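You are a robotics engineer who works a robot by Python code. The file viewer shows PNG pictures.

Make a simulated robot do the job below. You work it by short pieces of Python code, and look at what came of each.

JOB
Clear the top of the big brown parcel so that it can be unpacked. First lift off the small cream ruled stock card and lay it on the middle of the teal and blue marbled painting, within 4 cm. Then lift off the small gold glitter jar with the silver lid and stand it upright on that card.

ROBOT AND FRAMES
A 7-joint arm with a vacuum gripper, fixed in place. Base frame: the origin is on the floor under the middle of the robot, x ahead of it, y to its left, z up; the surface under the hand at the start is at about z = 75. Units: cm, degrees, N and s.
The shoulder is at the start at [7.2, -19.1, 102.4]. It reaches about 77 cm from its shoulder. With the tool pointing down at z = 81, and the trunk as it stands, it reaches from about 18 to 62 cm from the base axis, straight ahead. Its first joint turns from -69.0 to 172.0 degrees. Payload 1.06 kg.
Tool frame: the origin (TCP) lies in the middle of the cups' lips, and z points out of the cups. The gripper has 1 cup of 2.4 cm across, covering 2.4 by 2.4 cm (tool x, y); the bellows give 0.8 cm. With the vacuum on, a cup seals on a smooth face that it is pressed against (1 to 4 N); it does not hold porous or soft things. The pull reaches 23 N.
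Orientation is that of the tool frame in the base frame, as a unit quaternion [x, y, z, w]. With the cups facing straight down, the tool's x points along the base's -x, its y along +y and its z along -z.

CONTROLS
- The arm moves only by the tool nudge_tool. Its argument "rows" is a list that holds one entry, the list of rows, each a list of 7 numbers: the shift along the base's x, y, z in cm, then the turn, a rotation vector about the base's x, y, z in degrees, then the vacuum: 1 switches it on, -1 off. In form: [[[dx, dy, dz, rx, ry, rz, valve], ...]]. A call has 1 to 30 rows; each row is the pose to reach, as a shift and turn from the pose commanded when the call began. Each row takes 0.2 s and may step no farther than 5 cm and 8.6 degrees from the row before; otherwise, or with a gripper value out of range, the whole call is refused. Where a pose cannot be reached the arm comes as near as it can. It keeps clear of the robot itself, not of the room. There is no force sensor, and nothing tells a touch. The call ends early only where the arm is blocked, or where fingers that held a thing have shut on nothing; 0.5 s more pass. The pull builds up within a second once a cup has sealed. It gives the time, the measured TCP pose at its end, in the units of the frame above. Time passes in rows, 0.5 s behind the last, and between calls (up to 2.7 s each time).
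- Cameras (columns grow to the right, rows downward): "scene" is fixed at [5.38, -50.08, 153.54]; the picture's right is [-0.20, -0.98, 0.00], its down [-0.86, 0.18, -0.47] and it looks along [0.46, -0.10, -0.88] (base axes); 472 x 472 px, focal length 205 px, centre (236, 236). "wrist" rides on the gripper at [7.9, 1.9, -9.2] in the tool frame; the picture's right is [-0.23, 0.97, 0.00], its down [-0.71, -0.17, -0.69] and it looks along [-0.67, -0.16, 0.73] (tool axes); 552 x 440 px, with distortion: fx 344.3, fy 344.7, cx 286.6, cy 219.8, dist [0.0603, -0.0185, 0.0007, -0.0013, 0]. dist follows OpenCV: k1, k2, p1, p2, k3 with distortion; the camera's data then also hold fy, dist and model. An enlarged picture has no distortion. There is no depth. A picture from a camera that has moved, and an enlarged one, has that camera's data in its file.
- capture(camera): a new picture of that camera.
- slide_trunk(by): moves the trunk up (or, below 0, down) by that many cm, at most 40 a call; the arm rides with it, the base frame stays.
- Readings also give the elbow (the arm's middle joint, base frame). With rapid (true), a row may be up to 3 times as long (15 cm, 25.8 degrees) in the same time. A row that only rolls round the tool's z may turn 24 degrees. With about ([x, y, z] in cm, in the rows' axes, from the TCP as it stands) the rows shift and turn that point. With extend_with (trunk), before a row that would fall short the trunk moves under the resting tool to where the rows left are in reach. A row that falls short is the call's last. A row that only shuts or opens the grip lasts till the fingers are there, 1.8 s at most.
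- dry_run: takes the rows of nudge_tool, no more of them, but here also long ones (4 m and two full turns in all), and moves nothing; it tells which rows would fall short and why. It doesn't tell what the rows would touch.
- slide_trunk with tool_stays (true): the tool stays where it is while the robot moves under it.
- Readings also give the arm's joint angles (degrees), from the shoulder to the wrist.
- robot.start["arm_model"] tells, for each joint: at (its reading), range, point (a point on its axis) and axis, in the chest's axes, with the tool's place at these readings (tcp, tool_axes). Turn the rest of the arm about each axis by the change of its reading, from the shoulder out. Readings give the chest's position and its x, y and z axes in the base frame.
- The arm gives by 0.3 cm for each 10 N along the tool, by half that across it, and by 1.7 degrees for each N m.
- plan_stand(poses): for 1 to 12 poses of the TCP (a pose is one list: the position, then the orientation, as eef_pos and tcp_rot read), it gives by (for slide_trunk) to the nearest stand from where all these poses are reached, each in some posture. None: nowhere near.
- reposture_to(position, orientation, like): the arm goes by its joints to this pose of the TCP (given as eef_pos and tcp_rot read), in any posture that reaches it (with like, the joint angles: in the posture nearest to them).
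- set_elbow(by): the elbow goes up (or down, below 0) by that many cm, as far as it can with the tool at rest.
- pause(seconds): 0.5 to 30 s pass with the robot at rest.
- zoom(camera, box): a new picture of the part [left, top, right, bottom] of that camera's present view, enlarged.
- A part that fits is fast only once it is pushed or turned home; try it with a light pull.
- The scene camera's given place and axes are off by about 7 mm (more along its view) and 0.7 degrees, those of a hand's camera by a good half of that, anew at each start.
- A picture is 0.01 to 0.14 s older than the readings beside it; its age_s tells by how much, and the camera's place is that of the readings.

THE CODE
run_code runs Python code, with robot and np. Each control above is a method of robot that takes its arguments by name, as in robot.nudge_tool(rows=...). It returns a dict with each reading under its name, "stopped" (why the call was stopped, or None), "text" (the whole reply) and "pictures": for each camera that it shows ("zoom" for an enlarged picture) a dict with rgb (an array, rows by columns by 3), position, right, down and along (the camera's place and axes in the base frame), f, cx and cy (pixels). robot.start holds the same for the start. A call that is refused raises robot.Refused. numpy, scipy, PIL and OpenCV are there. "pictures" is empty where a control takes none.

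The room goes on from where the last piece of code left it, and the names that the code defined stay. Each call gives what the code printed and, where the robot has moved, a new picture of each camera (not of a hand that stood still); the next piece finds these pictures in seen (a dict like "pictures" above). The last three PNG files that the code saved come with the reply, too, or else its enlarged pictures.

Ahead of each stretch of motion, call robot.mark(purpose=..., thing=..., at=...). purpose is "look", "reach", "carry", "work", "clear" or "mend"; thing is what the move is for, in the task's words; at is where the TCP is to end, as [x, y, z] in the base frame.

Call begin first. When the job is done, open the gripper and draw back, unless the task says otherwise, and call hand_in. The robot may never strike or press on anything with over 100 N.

Request:
begin()

```text
The code runs in /workdir/runs/start0.
t: 0.0
eef_pos: [18.99, -26.53, 113.23]
tcp_rot: [0.0, 1.0, 0.0, 0.0]
joint angles: [58.3, 119.3, 21.9, 117.2, -38.1, 115.2, -141.6]
elbow: [2.62, -44.9, 117.79]
trunk travel left (down, up): [-31.8, 17.4]
chest position: [5.49, -0.06, 103.48]
chest axes: [[0.8495, 0.0002, -0.5276], [-0.0002, 1.0, 0.0], [0.5276, 0.0001, 0.8495]]
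at 0 s; pictures: scene, wrist
```

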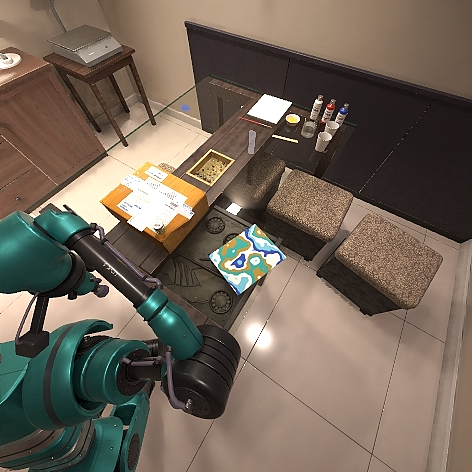

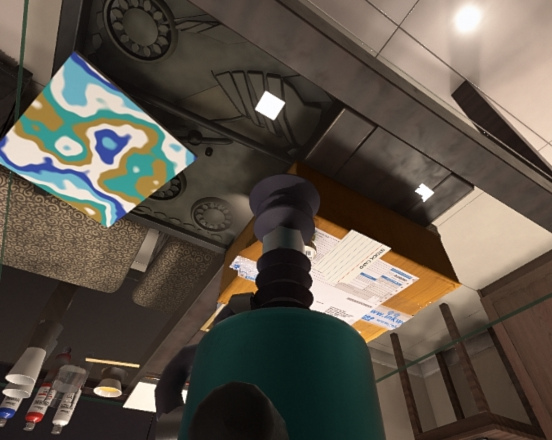

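```python
print(robot.start.keys())
print(robot.start['text'])
print(robot.start['arm_model'])
for k,v in robot.start['pictures'].items():
    print(k,{a:b for a,b in v.items() if a!='rgb'})
z1=robot.zoom(camera='scene',box=[95,140,215,260])
z2=robot.zoom(camera='scene',box=[195,210,295,310])
z3=robot.zoom(camera='wrist',box=[270,190,430,330])
for z in (z1,z2,z3):
    print({a:b for a,b in z['pictures']['zoom'].items() if a!='rgb'}, z['pictures']['zoom']['rgb'].shape)
```

```text
dict_keys(['stopped', 'text', 't', 'eef_pos', 'tcp_rot', 'joint angles', 'elbow', 'trunk travel left (down, up)', 'chest position', 'chest axes', 'pictures', 'arm_model'])
t: 0.0
eef_pos: [18.99, -26.53, 113.23]
tcp_rot: [0.0, 1.0, 0.0, 0.0]
joint angles: [58.3, 119.3, 21.9, 117.2, -38.1, 115.2, -141.6]
elbow: [2.62, -44.9, 117.79]
trunk travel left (down, up): [-31.8, 17.4]
chest position: [5.49, -0.06, 103.48]
chest axes: [[0.8495, 0.0002, -0.5276], [-0.0002, 1.0, 0.0], [0.5276, 0.0001, 0.8495]]
{'at': [58.27, 119.34, 21.93, 117.24, -38.06, 115.16, -141.63], 'range': [[-66.0, 170.0], [-23.0, 147.0], [-147.0, 147.0], [2.0, 144.0], [-164.0, 164.0], [-115.0, 115.0], [-172.0, 172.0]], 'point': [[2.0, -12.44, 0.0], [2.0, -19.14, 0.0], [-1.77, -27.03, 2.33], [-9.96, -44.91, 10.53], [-7.38, -41.89, 19.01], [-3.35, -26.6, 30.99], [-0.45, -26.6, 26.32]], 'axis': [[0.0, -1.0, 0.0], [-0.526, 0.0, -0.8505], [-0.4168, -0.8717, 0.2578], [-0.8842, 0.4546, 0.1076], [0.3784, 0.5618, 0.7357], [-0.5273, 0.784, -0.3275], [0.5277, 0.0001, -0.8494]], 'slides': [False, False, False, False, False, False, False], 'tcp': [6.31, -26.6, 15.45], 'tool_axes': [[-0.8494, 0.0, -0.5277], [-0.0001, 1.0, 0.0001], [0.5277, 0.0001, -0.8494]]}
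scene {'position': array([  5.38, -50.08, 153.54]), 'right': array([-0.2045, -0.9789,  0.    ]), 'down': array([-0.8645,  0.1806, -0.4692]), 'along': array([ 0.4592, -0.0959, -0.8831]), 'f': 204.9, 'cx': 236.0, 'cy': 236.0, 'age_s': 0.037}
wrist {'position': array([ 11.14, -24.73, 122.63]), 'right': array([ 0.2358,  0.9718, -0.0013]), 'down': array([ 0.7085, -0.171 ,  0.6846]), 'along': array([ 0.6651, -0.1623, -0.7288]), 'f': 344.3, 'cx': 286.6, 'cy': 219.8, 'fy': 344.7, 'dist': array([ 0.0603, -0.0185,  0.0007, -0.0013,  0.    ]), 'model': 'radial', 'age_s': 0.034}
{'position': array([  5.38, -50.08, 153.54]), 'right': array([-0.2045, -0.9789,  0.    ]), 'down': array([-0.8645,  0.1806, -0.4692]), 'along': array([ 0.4592, -0.0959, -0.8831]), 'f': 806.0, 'cx': 554.6, 'cy': 377.6, 'age_s': 0.037} (472, 472, 3)
{'position': array([  5.38, -50.08, 153.54]), 'right': array([-0.2045, -0.9789,  0.    ]), 'down': array([-0.8645,  0.1806, -0.4692]), 'along': array([ 0.4592, -0.0959, -0.8831]), 'f': 967.2, 'cx': 193.5, 'cy': 122.7, 'age_s': 0.037} (472, 472, 3)
{'position': array([ 11.14, -24.73, 122.63]), 'right': array([ 0.2358,  0.9718, -0.0013]), 'down': array([ 0.7085, -0.171 ,  0.6846]), 'along': array([ 0.6651, -0.1623, -0.7288]), 'f': 1096.1, 'cx': 75.9, 'cy': 94.7, 'age_s': 0.034} (443, 552, 3)
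at 0 s; pictures: 002_zoom.png, 003_zoom.png, 004_zoom.png
```

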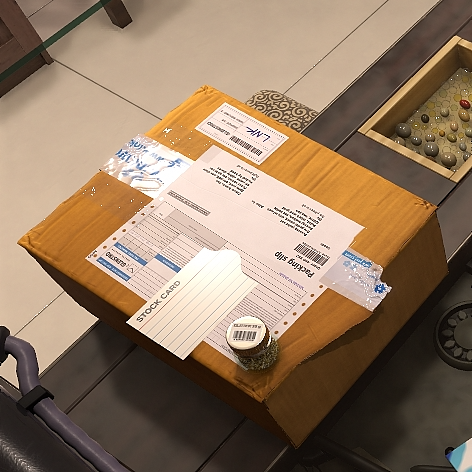

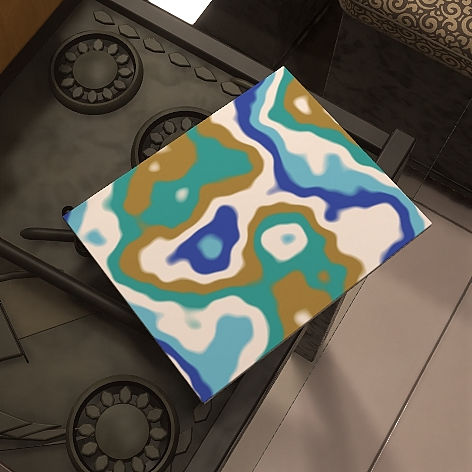

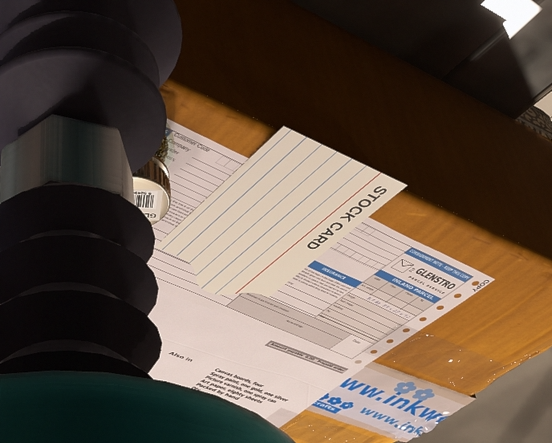

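```python
from PIL import Image
import cv2
def save(p,name,s=2):
    im=Image.fromarray(p['rgb']); im=im.resize((im.width*s,im.height*s),Image.LANCZOS); im.save(name)
zs=robot.zoom(camera='scene',box=[120,188,176,244])['pictures']['zoom']
zw=robot.zoom(camera='wrist',box=[300,215,400,295])['pictures']['zoom']
zwp=robot.zoom(camera='wrist',box=[0,40,240,240])['pictures']['zoom']
save(zs,'a.png');save(zw,'b.png');save(zwp,'c.png')
for z in (zs,zw,zwp):
    print({a:b for a,b in z.items() if a!='rgb'}, z['rgb'].shape)
```

```text
{'position': array([  5.38, -50.08, 153.54]), 'right': array([-0.2045, -0.9789,  0.    ]), 'down': array([-0.8645,  0.1806, -0.4692]), 'along': array([ 0.4592, -0.0959, -0.8831]), 'f': 1727.1, 'cx': 977.7, 'cy': 404.6, 'age_s': 0.037} (472, 472, 3)
{'position': array([ 11.14, -24.73, 122.63]), 'right': array([ 0.2358,  0.9718, -0.0013]), 'down': array([ 0.7085, -0.171 ,  0.6846]), 'along': array([ 0.6651, -0.1623, -0.7288]), 'f': 1911.4, 'cx': -74.5, 'cy': 26.9, 'age_s': 0.034} (443, 552, 3)
{'position': array([ 11.14, -24.73, 122.63]), 'right': array([ 0.2358,  0.9718, -0.0013]), 'down': array([ 0.7085, -0.171 ,  0.6846]), 'along': array([ 0.6651, -0.1623, -0.7288]), 'f': 773.8, 'cx': 627.4, 'cy': 397.5, 'age_s': 0.034} (443, 552, 3)
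at 0 s; pictures: a.png, b.png, c.png
```

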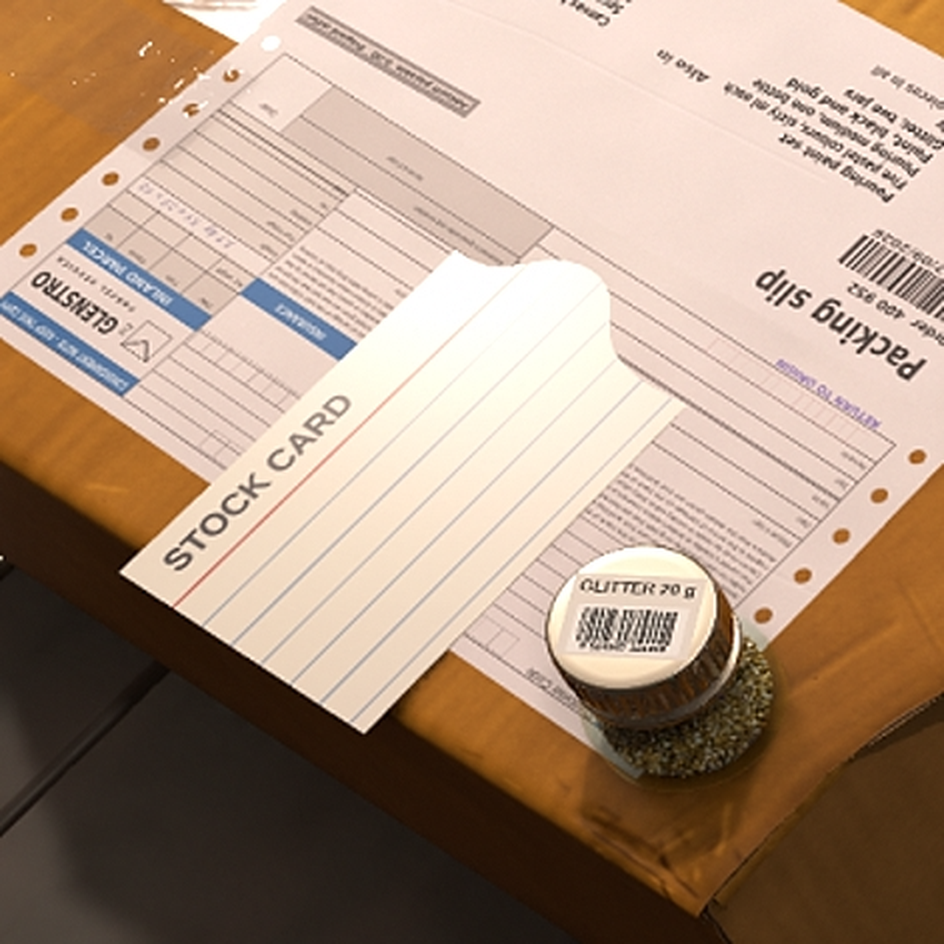

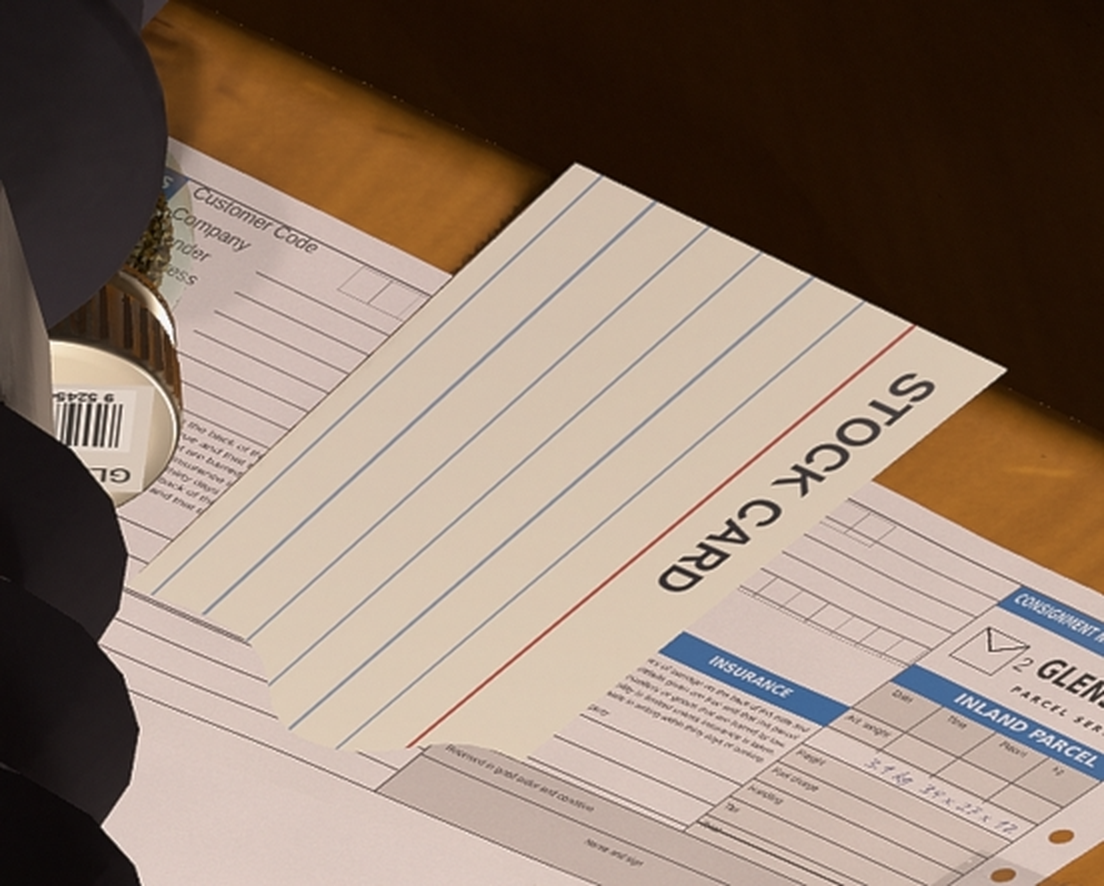

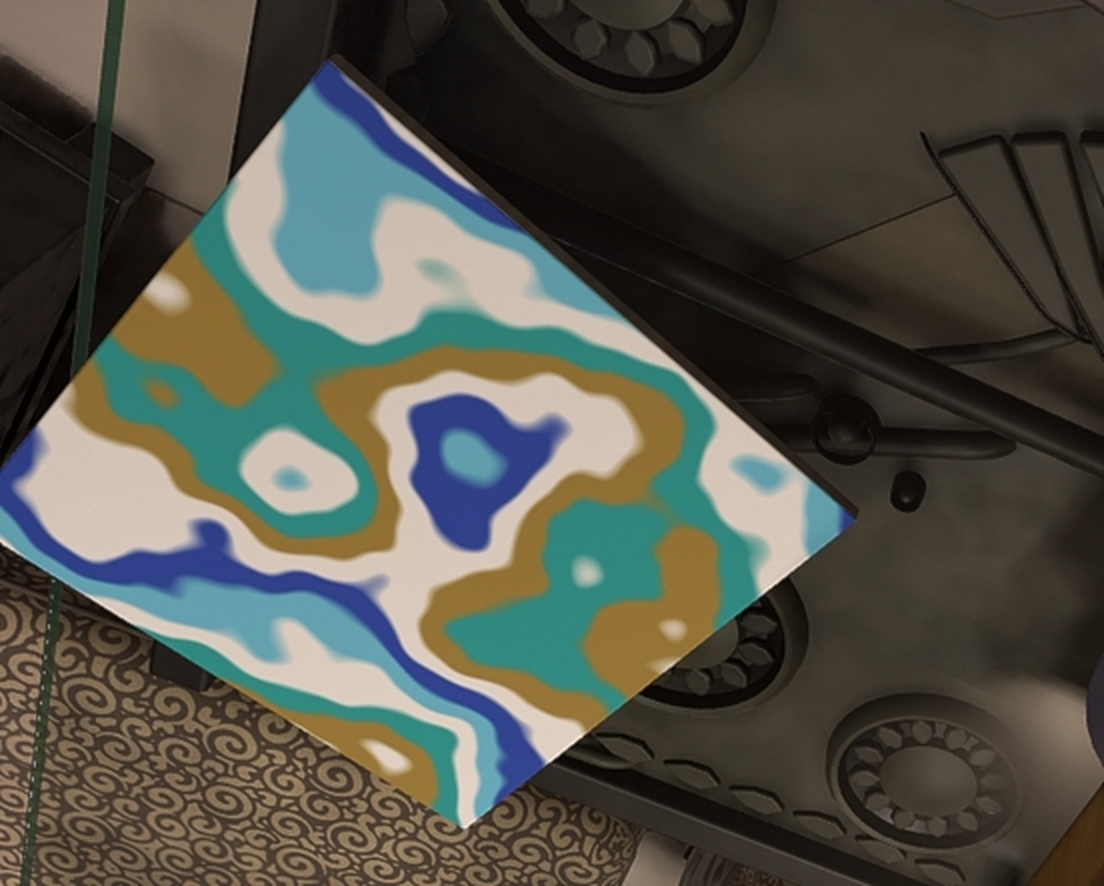

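```python
def ray(p,u,v):
    if 'dist' in p and p.get('dist') is not None:
        K=np.array([[p['f'],0,p['cx']],[0,p['fy'],p['cy']],[0,0,1]])
        x,y=cv2.undistortPoints(np.array([[[u,v]]],float),K,np.array(p['dist']))[0,0]
    else:
        x=(u-p['cx'])/p['f'];y=(v-p['cy'])/p['f']
    d=p['along']+x*p['right']+y*p['down']
    return np.array(p['position'],float),d/np.linalg.norm(d)
def tri(*rays):
    A=np.zeros((3,3));b=np.zeros(3)
    for o,d in rays:
        M=np.eye(3)-np.outer(d,d);A+=M;b+=M@o
    X=np.linalg.solve(A,b)
    return X,[round(float(np.linalg.norm(np.cross(X-o,d))),2) for o,d in rays]
def onz(p,u,v,z):
    o,d=ray(p,u,v);return o+d*(z-o[2])/d[2]
def proj(p,X):
    q=np.array(X)-p['position'];x=q@p['right']/(q@p['along']);y=q@p['down']/(q@p['along'])
    if p.get('dist') is not None:
        K=np.array([[p['f'],0,p['cx']],[0,p['fy'],p['cy']],[0,0,1]])
        return cv2.projectPoints(np.array([[x,y,1.]]),np.zeros(3),np.zeros(3),K,np.array(p['dist']))[0][0,0]
    return np.array([p['cx']+p['f']*x,p['cy']+p['f']*y])
np.set_printoptions(precision=2,suppress=True)
cardpts={'A':((120,573),(1007,369)),'B':((364,735),(576,163)),'C':((685,405),(128,587)),'D':((455,250),(528,758)),
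'red0':((174,608),(915,325)),'ins':((240,294),(847,706)),'hole1':((110,178),(1060,836)),'hole2':((151,144),(1003,875))}
for k,(a,b) in cardpts.items():
    print(k,*tri(ray(zs,a[0]/2,a[1]/2),ray(zw,b[0]/2,b[1]/2)))
zsp=z2['pictures']['zoom']
ppts={'P1':((205,403),(329,61)),'P2':((62,215),(856,519)),'P3':((283,66),(465,829)),'blue':((210,245),(471,456)),'w':((287,239),(291,480)),'s':((182,194),(587,572)),'s2':((153,167),(673,629)),'s3':((302,104),(386,757)),'s4':((302,318),(166,291))}
for k,(a,b) in ppts.items():
    print(k,*tri(ray(zsp,*a),ray(zwp,b[0]/2,b[1]/2)))
```

```text
A [ 54.32 -18.09  86.54] [0.46, 0.46]
B [ 48.71 -23.58  86.68] [0.49, 0.49]
C [ 55.85 -30.98  86.99] [0.58, 0.58]
D [ 61.81 -25.69  86.68] [0.55, 0.55]
red0 [ 53.11 -19.31  86.54] [0.46, 0.46]
ins [ 61.54 -20.73  86.72] [0.54, 0.54]
hole1 [ 65.72 -17.6   86.75] [0.53, 0.53]
hole2 [ 66.56 -18.54  86.78] [0.53, 0.53]
P1 [ 20.28 -54.24  75.95] [0.79, 0.79]
P2 [ 38.37 -45.73  75.83] [0.83, 0.83]
P3 [ 48.81 -68.07  76.09] [0.91, 0.91]
blue [ 32.85 -57.54  76.09] [0.94, 0.94]
w [ 32.05 -64.    76.31] [0.86, 0.86]
s [ 38.11 -56.21  75.98] [0.84, 0.84]
s2 [ 41.07 -54.24  76.21] [0.84, 0.84]
s3 [ 44.36 -68.69  76.26] [0.98, 0.98]
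s4 [ 25.15 -63.43  76.27] [0.88, 0.88]
at 0 s; pictures: none, as the robot has not moved
```

```python
W0=robot.start['pictures']['wrist']; S0=robot.start['pictures']['scene']
zc=robot.zoom(camera='wrist',box=[225,160,345,256])['pictures']['zoom']
tcp0=np.array(robot.start['eef_pos'])
im=cv2.resize(zc['rgb'],None,fx=2,fy=2,interpolation=cv2.INTER_CUBIC)
im=(255*(im/255.)**0.6).astype(np.uint8)
for a in np.linspace(0,2*np.pi,40):
    u=proj(zc,tcp0+1.2*np.array([np.cos(a),np.sin(a),0]))*2
    cv2.circle(im,(int(u[0]),int(u[1])),2,(255,0,0),-1)
Image.fromarray(im).save('a.png')
zr=robot.zoom(camera='scene',box=[100,270,300,470])['pictures']['zoom'];save(zr,'b.png')
for z in (90,91,92,93): print(z,onz(zs,634/2,618/2,z))
print(onz(zs,680/2,700/2,86.8))
print(robot.dry_run(rows=[[[36,2,-16,0,0,0,-1],[36,2,-27,0,0,0,-1],[36,2,-17,0,0,0,-1],[15.5,-34.7,-20,0,0,-20,-1],[15.5,-34.7,-37.5,0,0,-20,-1],[15.5,-34.7,-20,0,0,-20,-1],[27,-4,-12,0,0,0,-1],[27,-4,-22,0,0,0,-1]]])['text'])
```

```text
90 [ 48.77 -30.17  90.  ]
91 [ 48.08 -30.48  91.  ]
92 [ 47.4 -30.8  92. ]
93 [ 46.72 -31.11  93.  ]
[ 48.58 -30.11  86.8 ]
would fall short: row 4, 5, 6, 7 (row 4: joint 7 at its end (1 is at the shoulder); short by 15.3 cm and 7.0 degrees; another posture of the arm reaches the last pose; with extend_with the robot looks for a place from which the rows are in reach)
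at 0 s; pictures: scene, wrist, a.png, b.png
```

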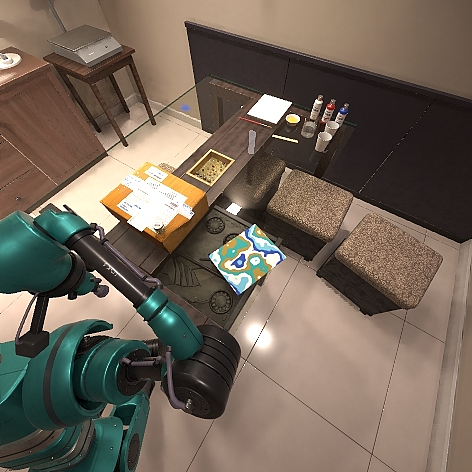

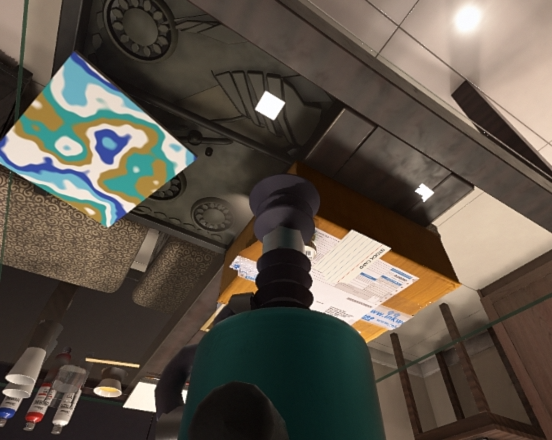

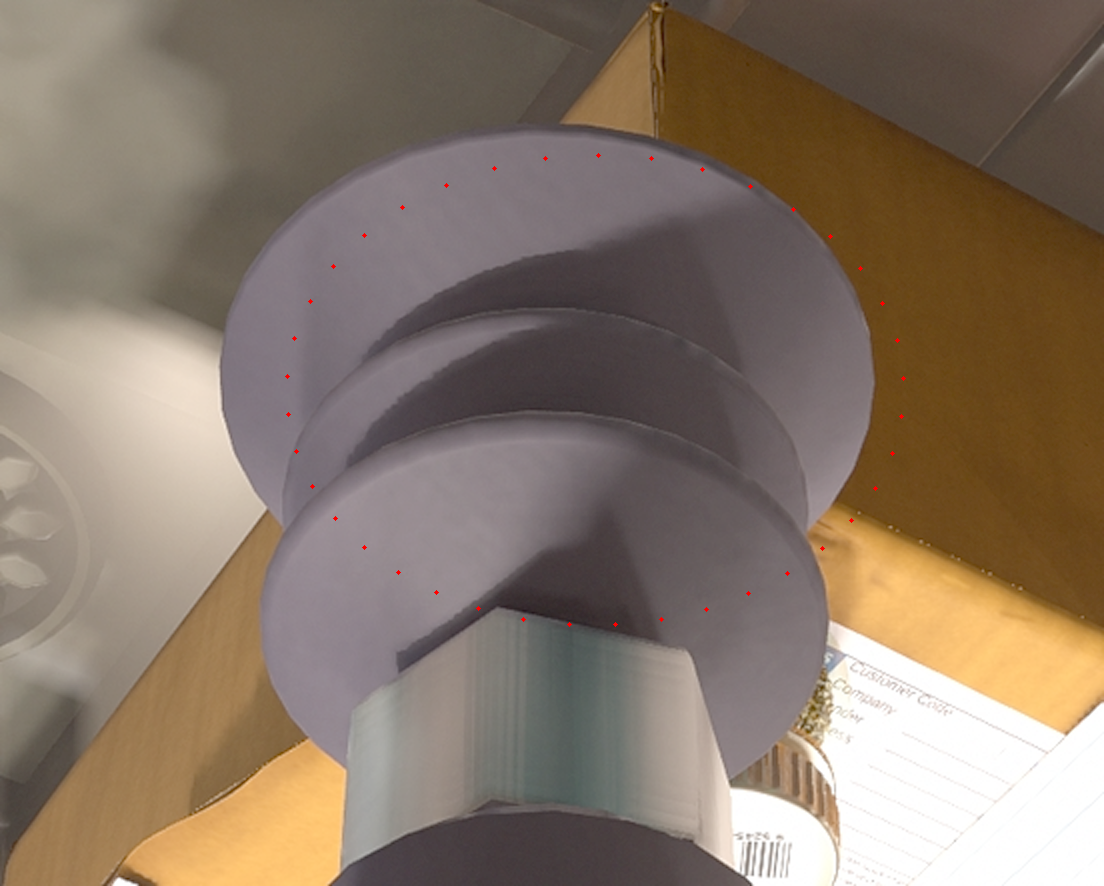

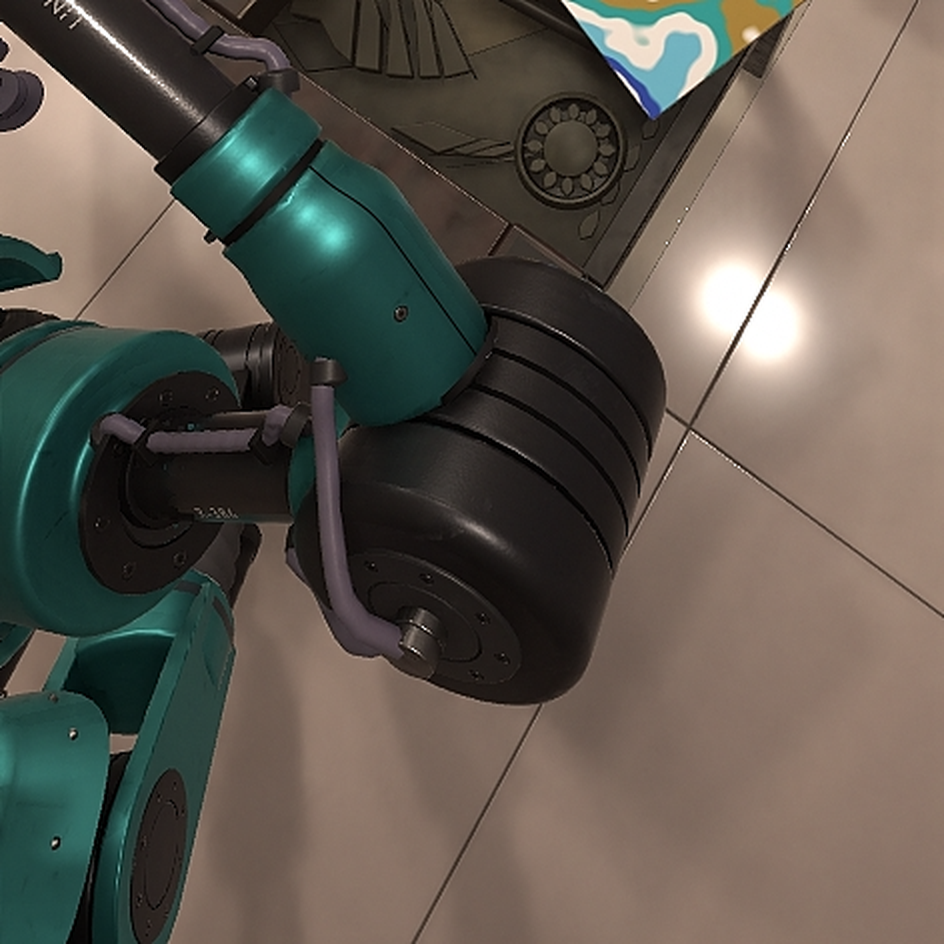

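```python
for y1,y2 in ((-20,-40),(-30,-50),(-40,-60),(-50,-70)):
    print(y1,y2,robot.dry_run(rows=[[[36,2,-16,0,0,y1,-1],[36,2,-27,0,0,y1,-1],[36,2,-15,0,0,y1,-1],[15.5,-34.7,-20,0,0,y2,-1],[15.5,-34.7,-37.5,0,0,y2,-1],[15.5,-34.7,-20,0,0,y2,-1],[28.5,-4,-12,0,0,y1,-1],[28.5,-4,-22,0,0,y1,-1]]])['text'])
zo=robot.zoom(camera='scene',box=[60,40,380,360])['pictures']['zoom'];save(zo,'a.png')
```

```text
-20 -40 every row is in reach
-30 -50 every row is in reach
-40 -60 every row is in reach
-50 -70 every row is in reach
at 0 s; pictures: scene, wrist, a.png
```

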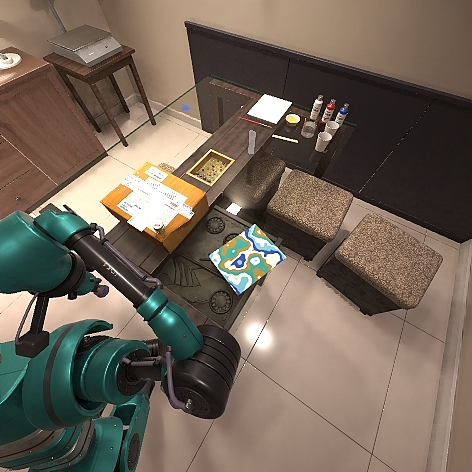

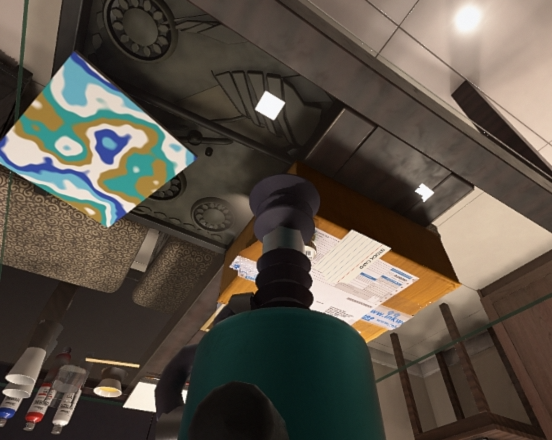

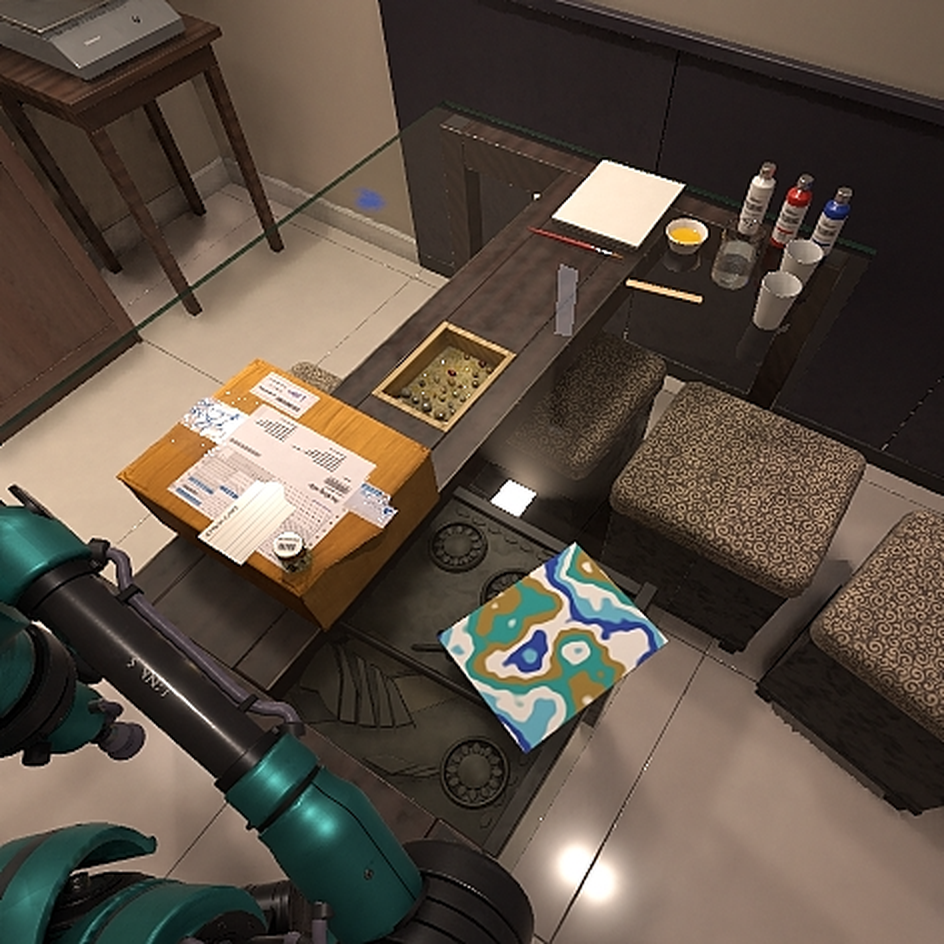

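```python
from scipy.spatial.transform import Rotation as Rot
# keep sharp start views for later measuring
st={}
st['w_paint']=robot.zoom(camera='wrist',box=[40,85,190,205])['pictures']['zoom']
st['w_parcel']=robot.zoom(camera='wrist',box=[300,220,425,320])['pictures']['zoom']
st['s_paint']=robot.zoom(camera='scene',box=[207,219,287,299])['pictures']['zoom']
st['s_parcel']=robot.zoom(camera='scene',box=[113,160,193,240])['pictures']['zoom']
cmd=np.array([18.99,-26.53,113.23,0.0])  # x,y,z,yaw commanded
def rows_for(poses,valve):
    valve=[valve]*len(poses) if np.isscalar(valve) else valve
    return [[[float(p[0]-cmd[0]),float(p[1]-cmd[1]),float(p[2]-cmd[2]),0.,0.,float(p[3]-cmd[3]),int(v)] for p,v in zip(poses,valve)]]
def bez(ctrl,n):
    ctrl=np.array([cmd]+[np.array(c,float) for c in ctrl]);m=len(ctrl)-1
    from math import comb
    t=np.linspace(0,1,400)[:,None]
    P=sum(comb(m,i)*t**i*(1-t)**(m-i)*ctrl[i] for i in range(m+1))
    s=np.r_[0,np.cumsum(np.linalg.norm(np.diff(P[:,:3],axis=0),axis=1))]
    q=(1-np.cos(np.pi*np.arange(1,n+1)/n))/2*s[-1]
    return np.stack([np.interp(q,s,P[:,k]) for k in range(4)],1)
def go(poses,valve):
    global cmd
    r=robot.nudge_tool(rows=rows_for(poses,valve))
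    cmd=np.array(poses[-1],float)
    print(r['text']);print('stopped',r['stopped'],'cmd',cmd)
    return r
P=bez([[40,-25.4,110,-25],[55.2,-24.7,104,-40],[55.2,-24.7,95,-40]],15)
d=robot.dry_run(rows=rows_for(P,-1))['text'];print(d)
if 'every row' in d:
    robot.mark(purpose='reach',thing='small cream ruled stock card',at=[55.2,-24.7,86.7])
    r1=go(P,-1)
```

```text
every row is in reach
t: 3.4
eef_pos: [55.25, -24.79, 95.12]
tcp_rot: [0.342, 0.94, 0.0, 0.001]
joint angles: [-23.3, 143.5, 44.4, 65.0, -55.5, 82.8, -124.9]
elbow: [29.23, -35.3, 115.32]
joints allow a turn about the tool's z of: [300.0, -50.0]
trunk travel left (down, up): [-31.8, 17.4]
chest position: [5.49, -0.06, 103.45]
chest axes: [[0.8493, 0.0, -0.5279], [0.0, 1.0, 0.0], [0.5279, 0.0, 0.8493]]
stopped None cmd [ 55.2 -24.7  95.  -40. ]
at 3 s; pictures: scene, wrist, 019_zoom.png, 020_zoom.png, 021_zoom.png
```

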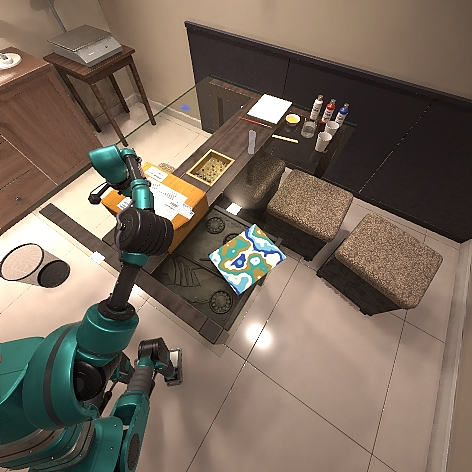

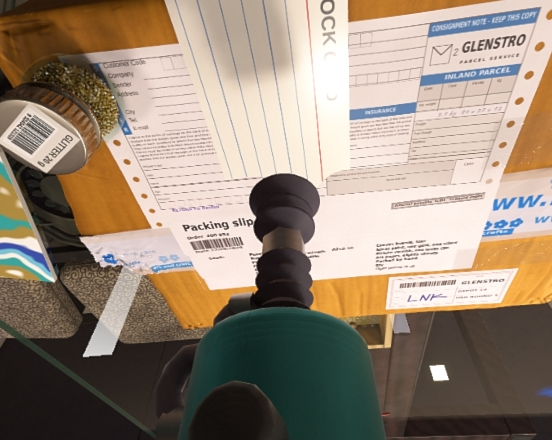

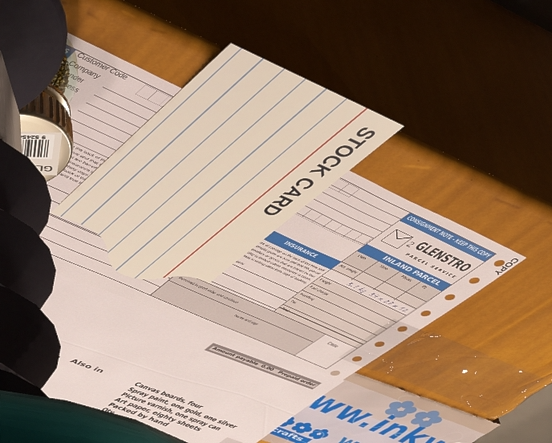

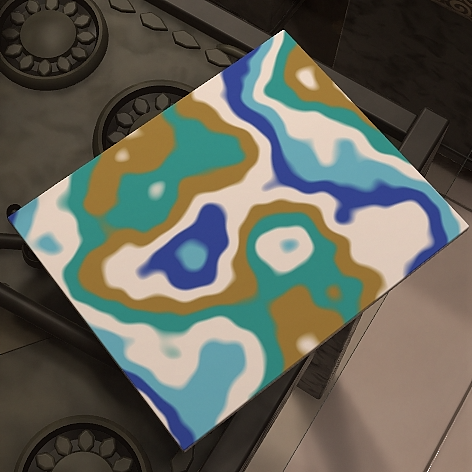

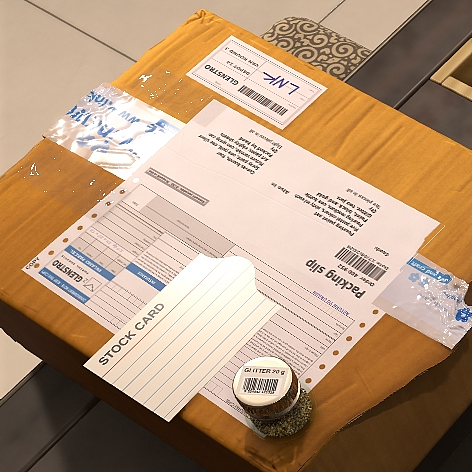

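```python
W1=seen['wrist']
w1full=robot.zoom(camera='wrist',box=[0,0,552,440])['pictures']['zoom']
w1r=robot.zoom(camera='wrist',box=[276,0,552,220])['pictures']['zoom']
w1l=robot.zoom(camera='wrist',box=[0,20,276,240])['pictures']['zoom']
w1j=robot.zoom(camera='wrist',box=[0,55,160,183])['pictures']['zoom']
w1p=robot.zoom(camera='wrist',box=[0,160,180,304])['pictures']['zoom']
s1h=robot.zoom(camera='scene',box=[85,140,185,240])['pictures']['zoom']
def rect(p,z,x0,x1,y0,y1,res=0.03):
    xs=np.arange(x1,x0,-res);ys=np.arange(y1,y0,-res)
    X,Y=np.meshgrid(xs,ys,indexing='ij')
    q=np.stack([X,Y,np.full_like(X,z)],-1)-p['position']
    u=p['cx']+p['f']*(q@p['right'])/(q@p['along'])-0.5;v=p['cy']+p['f']*(q@p['down'])/(q@p['along'])-0.5
    return cv2.remap(p['rgb'],u.astype(np.float32),v.astype(np.float32),cv2.INTER_CUBIC)
B=(44,72,-38,-12)
ims=[rect(p,86.7,*B,res=0.05) for p in (st['s_parcel'],st['w_parcel'],w1full)]
Image.fromarray(np.hstack(ims)).save('a.png')
save(w1j,'b.png');save(w1p,'c.png')
print({a:b for a,b in w1full.items() if a!='rgb'})
```

```text
{'position': array([ 50.37, -18.28, 104.27]), 'right': array([0.81, 0.59, 0.  ]), 'down': array([ 0.43, -0.59,  0.69]), 'along': array([ 0.41, -0.55, -0.73]), 'f': 354.2, 'cx': 285.3, 'cy': 221.4, 'age_s': 0.048}
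at 3 s; pictures: a.png, b.png, c.png
```

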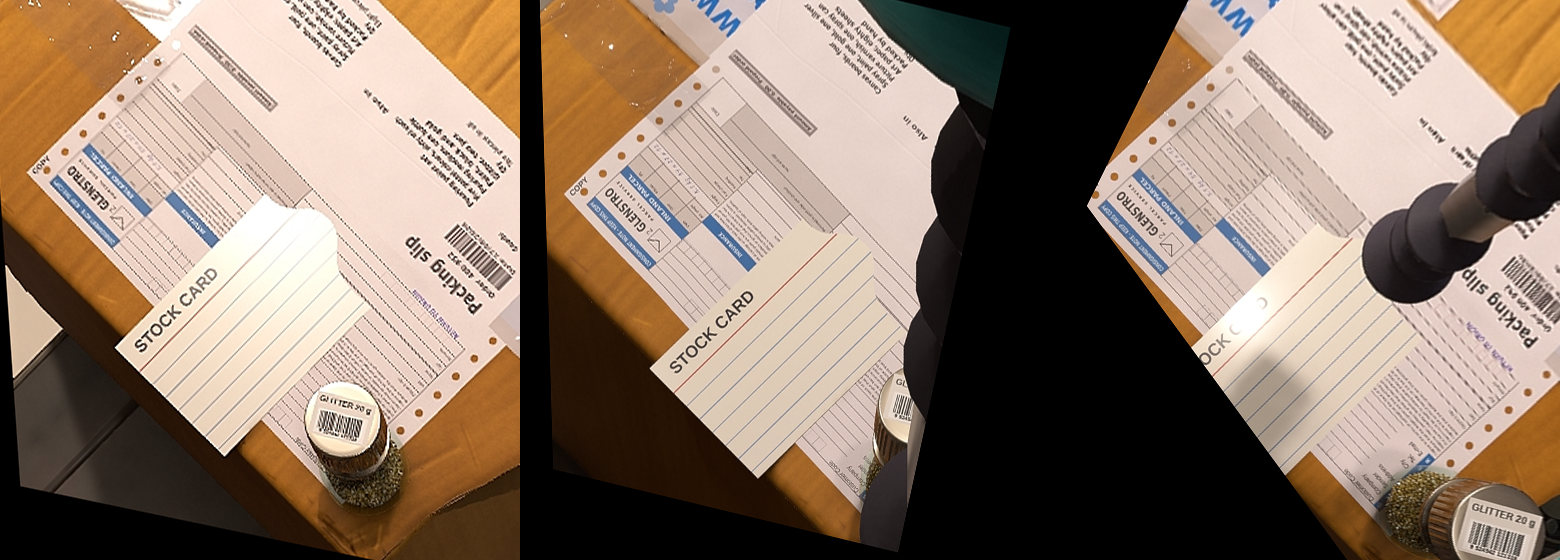

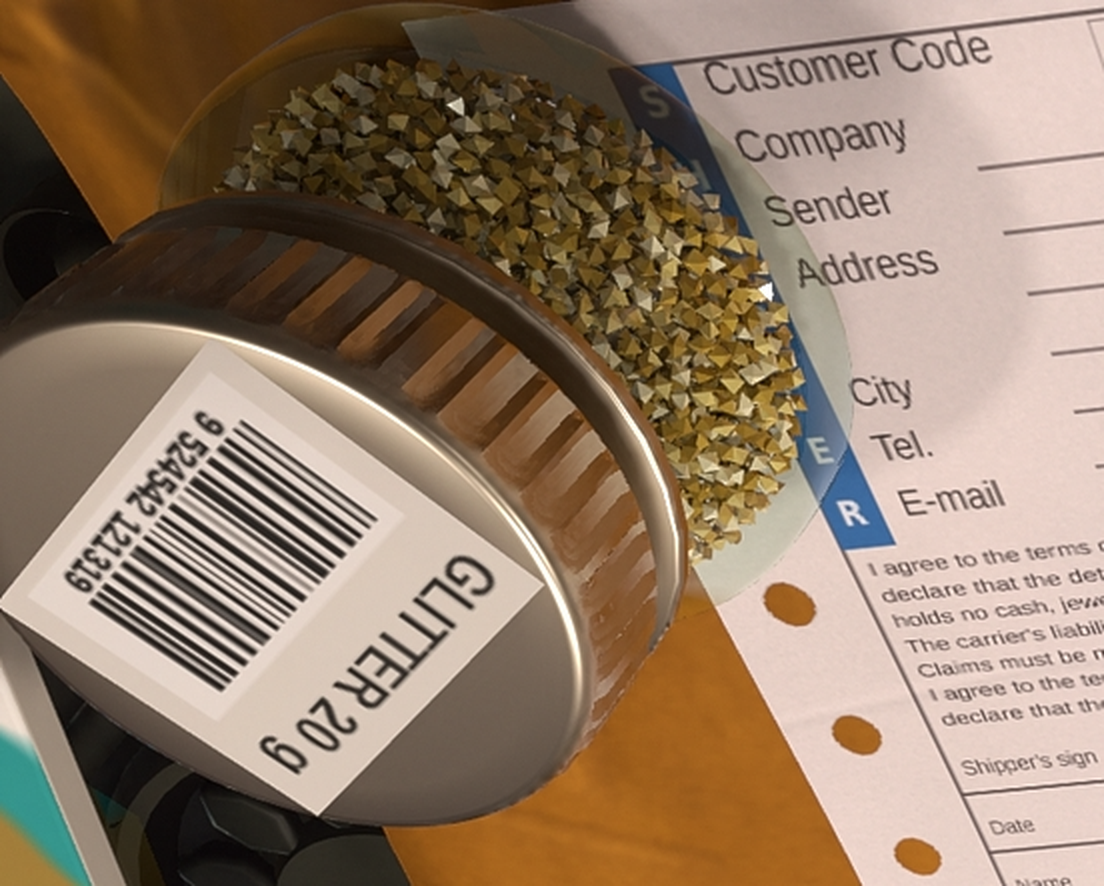

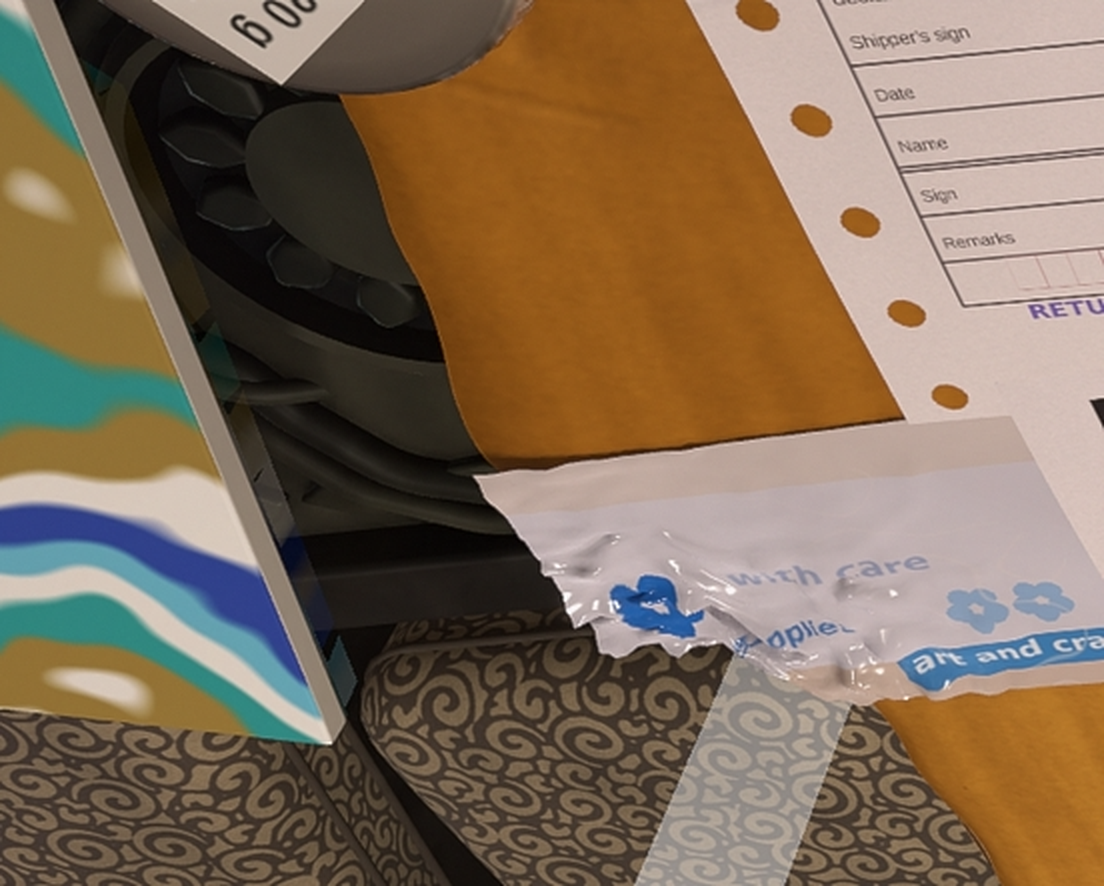

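```python
from scipy.optimize import least_squares
res=0.03
def rpix2img(p,z,B,res,pt):
    X=np.array([B[1]-pt[1]*res,B[3]-pt[0]*res,z]);return proj(p,X)
sift=cv2.SIFT_create(contrastThreshold=0.02)
def match(pa,pb,z,B,res=0.03,n=25,blur=1.5,maxd=3.0):
    a=cv2.GaussianBlur(cv2.cvtColor(rect(pa,z,*B,res=res),cv2.COLOR_RGB2GRAY),(0,0),blur);b=cv2.GaussianBlur(cv2.cvtColor(rect(pb,z,*B,res=res),cv2.COLOR_RGB2GRAY),(0,0),blur)
    ka,da=sift.detectAndCompute(a,None);kb,db=sift.detectAndCompute(b,None)
    m=[x for x,y in cv2.BFMatcher().knnMatch(da,db,k=2) if x.distance<0.8*y.distance]
    A=np.array([ka[x.queryIdx].pt for x in m]);Bq=np.array([kb[x.trainIdx].pt for x in m])
    k=np.linalg.norm(A-Bq,axis=1)<maxd/res;A=A[k];Bq=Bq[k]
    H,inl=cv2.findHomography(A,Bq,cv2.RANSAC,1.2);inl=inl.ravel()>0
    A=A[inl];Bq=Bq[inl];print('inliers',len(A))
    idx=[0]
    while len(idx)<min(n,len(A)):
        idx.append(int(np.argmax(np.min(np.linalg.norm(A[:,None]-A[idx][None],axis=2),axis=1))))
    return [[(pa,rpix2img(pa,z,B,res,A[i])),(pb,rpix2img(pb,z,B,res,Bq[i]))] for i in idx]
tracks=[]
for pa,pb in ((st['s_parcel'],w1r),(st['s_parcel'],w1l),(st['w_parcel'],w1r),(st['s_parcel'],st['w_parcel'])):
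    try: tracks+=[('parcel',t) for t in match(pa,pb,86.7,(44,74,-42,-12),n=18)]
    except Exception as e: print(e)
h=lambda a:np.array(a)/2
extra={'P3':(331,743),'s3':(99,686),'s2':(38,194)}
for k,(a,b) in ppts.items():
    t=[(zsp,np.array(a,float)),(zwp,h(b))]
    if k in extra:t.append((w1p,h(extra[k])))
    tracks.append(('paint_'+k,t))
for k in 'ABCD':
    tracks.append(('card_'+k,[(zs,h(cardpts[k][0])),(zw,h(cardpts[k][1]))]))
# jar label corners
tracks.append(('lab_G',[(zs,h((577,574))),(w1j,h((543,584)))]))
tracks.append(('lab_g',[(zs,h((699,579))),(w1j,h((319,815)))]))
tracks.append(('lab_9',[(zs,h((566,655))),(w1j,h((215,338))),(zw,h((153,388)))]))
tracks.append(('lab_e',[(zs,h((691,660))),(w1j,h((-1,606)))]))
# cup lip outline
g=zc['rgb'].astype(float)
lip=h([(221,370),(232,303),(270,241),(340,180),(440,138),(550,124),(660,138),(760,190),(830,256),(863,320),(874,383),(862,450),(232,440)])
def isscene(p): return abs(p['position'][2]-153.54)<0.01
def corr(p,x):
    e=x[:6] if isscene(p) else x[6:12]
    R=np.stack([p['right'],p['down'],p['along']],1)
    R2=R@Rot.from_rotvec(np.radians(e[3:])).as_matrix()
    q=dict(p);q['position']=p['position']+R@e[:3];q['right'],q['down'],q['along']=R2.T
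    return q
def solve(tracks,verbose=True):
    pics={id(p):p for _,t in tracks for p,_ in t}
    poses=sorted({tuple(np.round(p['position'],0)) for p in pics.values() if not isscene(p)})
    def cam(p,x):
        q=corr(p,x)
        if not isscene(p):
            i=poses.index(tuple(np.round(p['position'],0)));e=x[16+6*i:22+6*i]
            Rm=Rot.from_rotvec(np.radians(e[3:])).as_matrix()
            q['position']=q['position']+e[:3]
            for k in('right','down','along'):q[k]=Rm@q[k]
        return q
    def f(x,out=False):
        C={k:cam(p,x) for k,p in pics.items()}
        r=[x[:3]/[.5,.5,.9],x[3:6]/.5,x[6:9]/[.25,.25,.45],x[9:12]/.3,[(x[15]-1.2)/0.02],x[16:]/np.tile([.04]*3+[.06]*3,len(poses))];pts=[]
        for name,t in tracks:
            rs=[ray(C[id(p)],*uv) for p,uv in t]
            A=np.zeros((3,3));b=np.zeros(3)
            for o,d in rs:
                M=np.eye(3)-np.outer(d,d);A+=M;b+=M@o
            X=np.linalg.solve(A,b)
            sg=0.05 if name=='parcel' else 0.08
            ee=[np.cross(X-o,d) for o,d in rs]
            r+=[e/sg for e in ee]
            if name=='parcel':r.append([(X[2]-x[12])/0.12])
            if name.startswith('paint'):r.append([(X[2]-x[13])/0.2])
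            if name.startswith('lab'):r.append([(X[2]-x[14])/0.1])
            pts.append((name,X,max(np.linalg.norm(e) for e in ee)))
        c=corr(zc,x)
        r.append([(np.linalg.norm(onz(c,*uv,tcpz[2]+0.03)[:2]-tcpz[:2])-x[15])/0.03 for uv in lip])
        return pts if out else np.concatenate(r)
    x0=np.r_[np.zeros(12),86.7,76.2,92,1.2,np.zeros(6*len(poses))]
    s=least_squares(f,x0,loss='soft_l1',f_scale=2)
    cov=np.linalg.inv(s.jac.T@s.jac)
    print(s.x,'\nsd',np.sqrt(np.diag(cov))[:16],s.cost)
    pts=f(s.x,True)
    for n,X,e in pts:
        if n not in('parcel','paint'):print(n,X,round(e,2))
    print('parcel z sd',np.std([X[2] for n,X,e in pts if n=='parcel']))
    return s.x,{n:X for n,X,e in pts}
# TCP as implied by the camera data
def tcp_of(p,q):
    return p['position']-Rot.from_quat(q).apply([7.9,1.9,-9.2])
print(tcp_of(W0,robot.start['tcp_rot']),tcp0,tcp_of(W1,r1['tcp_rot']),r1['eef_pos'])
tcpz=tcp_of(W0,robot.start['tcp_rot'])
xcal,PT=solve(tracks)
```

```text
inliers 242
inliers 114
inliers 392
inliers 349
[ 19.04 -26.63 113.43] [ 18.99 -26.53 113.23] [ 55.22 -24.82  95.08] [55.25, -24.79, 95.12]
[ 0.01  0.18 -0.36 -0.55  0.35  0.41  0.08  0.2   0.45 -0.17  0.13 -0.2
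 87.12 75.51 91.22  1.21 -0.01 -0.   -0.02  0.05  0.01 -0.02  0.01  0.
  0.02 -0.05  0.02  0.03] 
sd [0.25 0.25 0.25 0.16 0.16 0.17 0.03 0.03 0.19 0.1  0.12 0.16 0.15 0.19
 0.15 0.02] 16.651981396829317
paint_P1 [ 20.17 -54.41  75.33] 0.07
paint_P2 [ 38.23 -45.79  75.55] 0.06
paint_P3 [ 48.86 -68.38  75.4 ] 0.04
paint_blue [ 32.8  -57.73  75.52] 0.08
paint_w [ 32.   -64.26  75.67] 0.04
paint_s [ 38.04 -56.36  75.49] 0.01
paint_s2 [ 41.15 -54.44  75.53] 0.07
paint_s3 [ 44.4  -69.03  75.52] 0.06
paint_s4 [ 25.07 -63.72  75.58] 0.02
card_A [ 53.44 -18.46  87.15] 0.0
card_B [ 48.01 -23.8   87.19] 0.01
card_C [ 55.34 -31.09  87.14] 0.0
card_D [ 61.16 -25.89  86.91] 0.01
lab_G [ 48.41 -29.83  91.24] 0.01
lab_g [ 47.71 -32.37  91.31] 0.03
lab_9 [ 46.53 -29.41  91.15] 0.09
lab_e [ 45.79 -32.04  91.17] 0.02
parcel z sd 0.03986658833143889
at 3 s; pictures: none, as the robot has not moved
```

```python
P=bez([[54.6,-24.85,92,-40],[54.6,-24.85,90,-40],[54.6,-24.85,86.6,-40]],8)
print(P)
robot.mark(purpose='reach',thing='small cream ruled stock card',at=[54.6,-24.85,86.6])
r2=go(P,[-1]*6+[1]*2)
W2=r2['pictures']['wrist']
zc2=robot.zoom(camera='wrist',box=[225,160,345,256])['pictures']['zoom'];save(zc2,'a.png')
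```

```text
[[ 55.14 -24.72  94.69 -40.  ]
 [ 54.98 -24.75  93.78 -40.  ]
 [ 54.8  -24.8   92.43 -40.  ]
 [ 54.67 -24.83  90.82 -40.  ]
 [ 54.61 -24.85  89.21 -40.  ]
 [ 54.6  -24.85  87.84 -40.  ]
 [ 54.6  -24.85  86.92 -40.  ]
 [ 54.6  -24.85  86.6  -40.  ]]
t: 5.5
eef_pos: [54.58, -24.94, 86.94]
tcp_rot: [0.343, 0.939, 0.001, 0.003]
joint angles: [-29.6, 141.4, 41.9, 71.0, -58.3, 71.8, -122.1]
elbow: [30.11, -36.32, 112.18]
joints allow a turn about the tool's z of: [300.0, -50.0]
trunk travel left (down, up): [-31.8, 17.4]
chest position: [5.45, -0.05, 103.45]
chest axes: [[0.8495, -0.0001, -0.5275], [0.0, 1.0, -0.0001], [0.5275, 0.0001, 0.8495]]
stopped None cmd [ 54.6  -24.85  86.6  -40.  ]
Traceback (most recent call last):
  File "code9", line 5, in <module>
    W2=r2['pictures']['wrist']
       ~~~~~~~~~~~~~~^^^^^^^^^
KeyError: 'wrist'
at 6 s; pictures: scene, wrist
```

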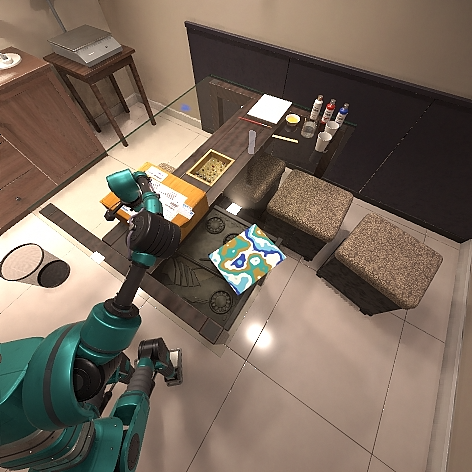

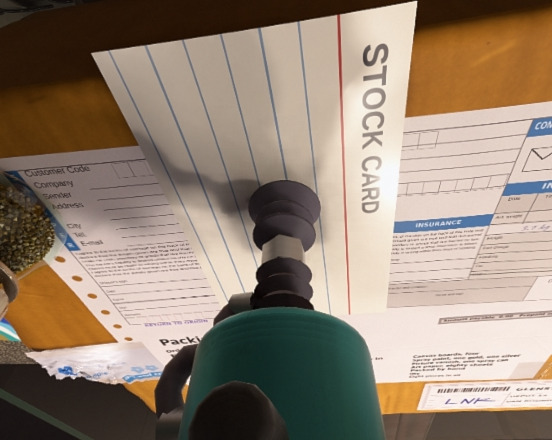

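```python
W2=seen['wrist']
zc2=robot.zoom(camera='wrist',box=[225,160,345,256])['pictures']['zoom'];save(zc2,'a.png')
w2full=robot.zoom(camera='wrist',box=[0,0,552,440])['pictures']['zoom']
w2l=robot.zoom(camera='wrist',box=[0,140,276,360])['pictures']['zoom'];save(w2l,'b.png')
print(tcp_of(W2,r2['tcp_rot']))
tr2=list(tracks)
for pa,pb in ((st['s_parcel'],w2full),(w1r,w2full),(w1l,w2l)):
    tr2+=[('parcel',t) for t in match(pa,pb,87.1,(44,74,-42,-12),n=14)]
xcal,PT=solve(tr2)
```

```text
[ 54.77 -24.98  86.85]
inliers 142
inliers 138
inliers 230
[ 0.01  0.21 -0.43 -0.5   0.39  0.42  0.08  0.19  0.43 -0.23  0.1  -0.19
 87.11 75.5  91.21  1.21 -0.01 -0.   -0.02  0.04  0.03 -0.02 -0.04  0.02
  0.01  0.    0.01 -0.    0.06 -0.02  0.01 -0.06 -0.01  0.03] 
sd [0.23 0.24 0.24 0.15 0.16 0.17 0.03 0.02 0.19 0.09 0.11 0.15 0.15 0.18
 0.15 0.02] 20.995110662925065
paint_P1 [ 20.18 -54.47  75.3 ] 0.07
paint_P2 [ 38.27 -45.84  75.53] 0.06
paint_P3 [ 48.89 -68.47  75.42] 0.03
paint_blue [ 32.83 -57.79  75.5 ] 0.08
paint_w [ 32.02 -64.34  75.66] 0.04
paint_s [ 38.08 -56.43  75.48] 0.0
paint_s2 [ 41.18 -54.51  75.52] 0.07
paint_s3 [ 44.43 -69.12  75.53] 0.06
paint_s4 [ 25.08 -63.79  75.56] 0.02
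card_A [ 53.5  -18.48  87.14] 0.0
card_B [ 48.06 -23.83  87.18] 0.01
card_C [ 55.4  -31.13  87.14] 0.0
card_D [ 61.23 -25.93  86.91] 0.01
lab_G [ 48.45 -29.86  91.23] 0.01
lab_g [ 47.75 -32.4   91.31] 0.03
lab_9 [ 46.57 -29.44  91.15] 0.09
lab_e [ 45.83 -32.08  91.17] 0.02
parcel z sd 0.03951787167562877
at 9 s; pictures: a.png, b.png
```

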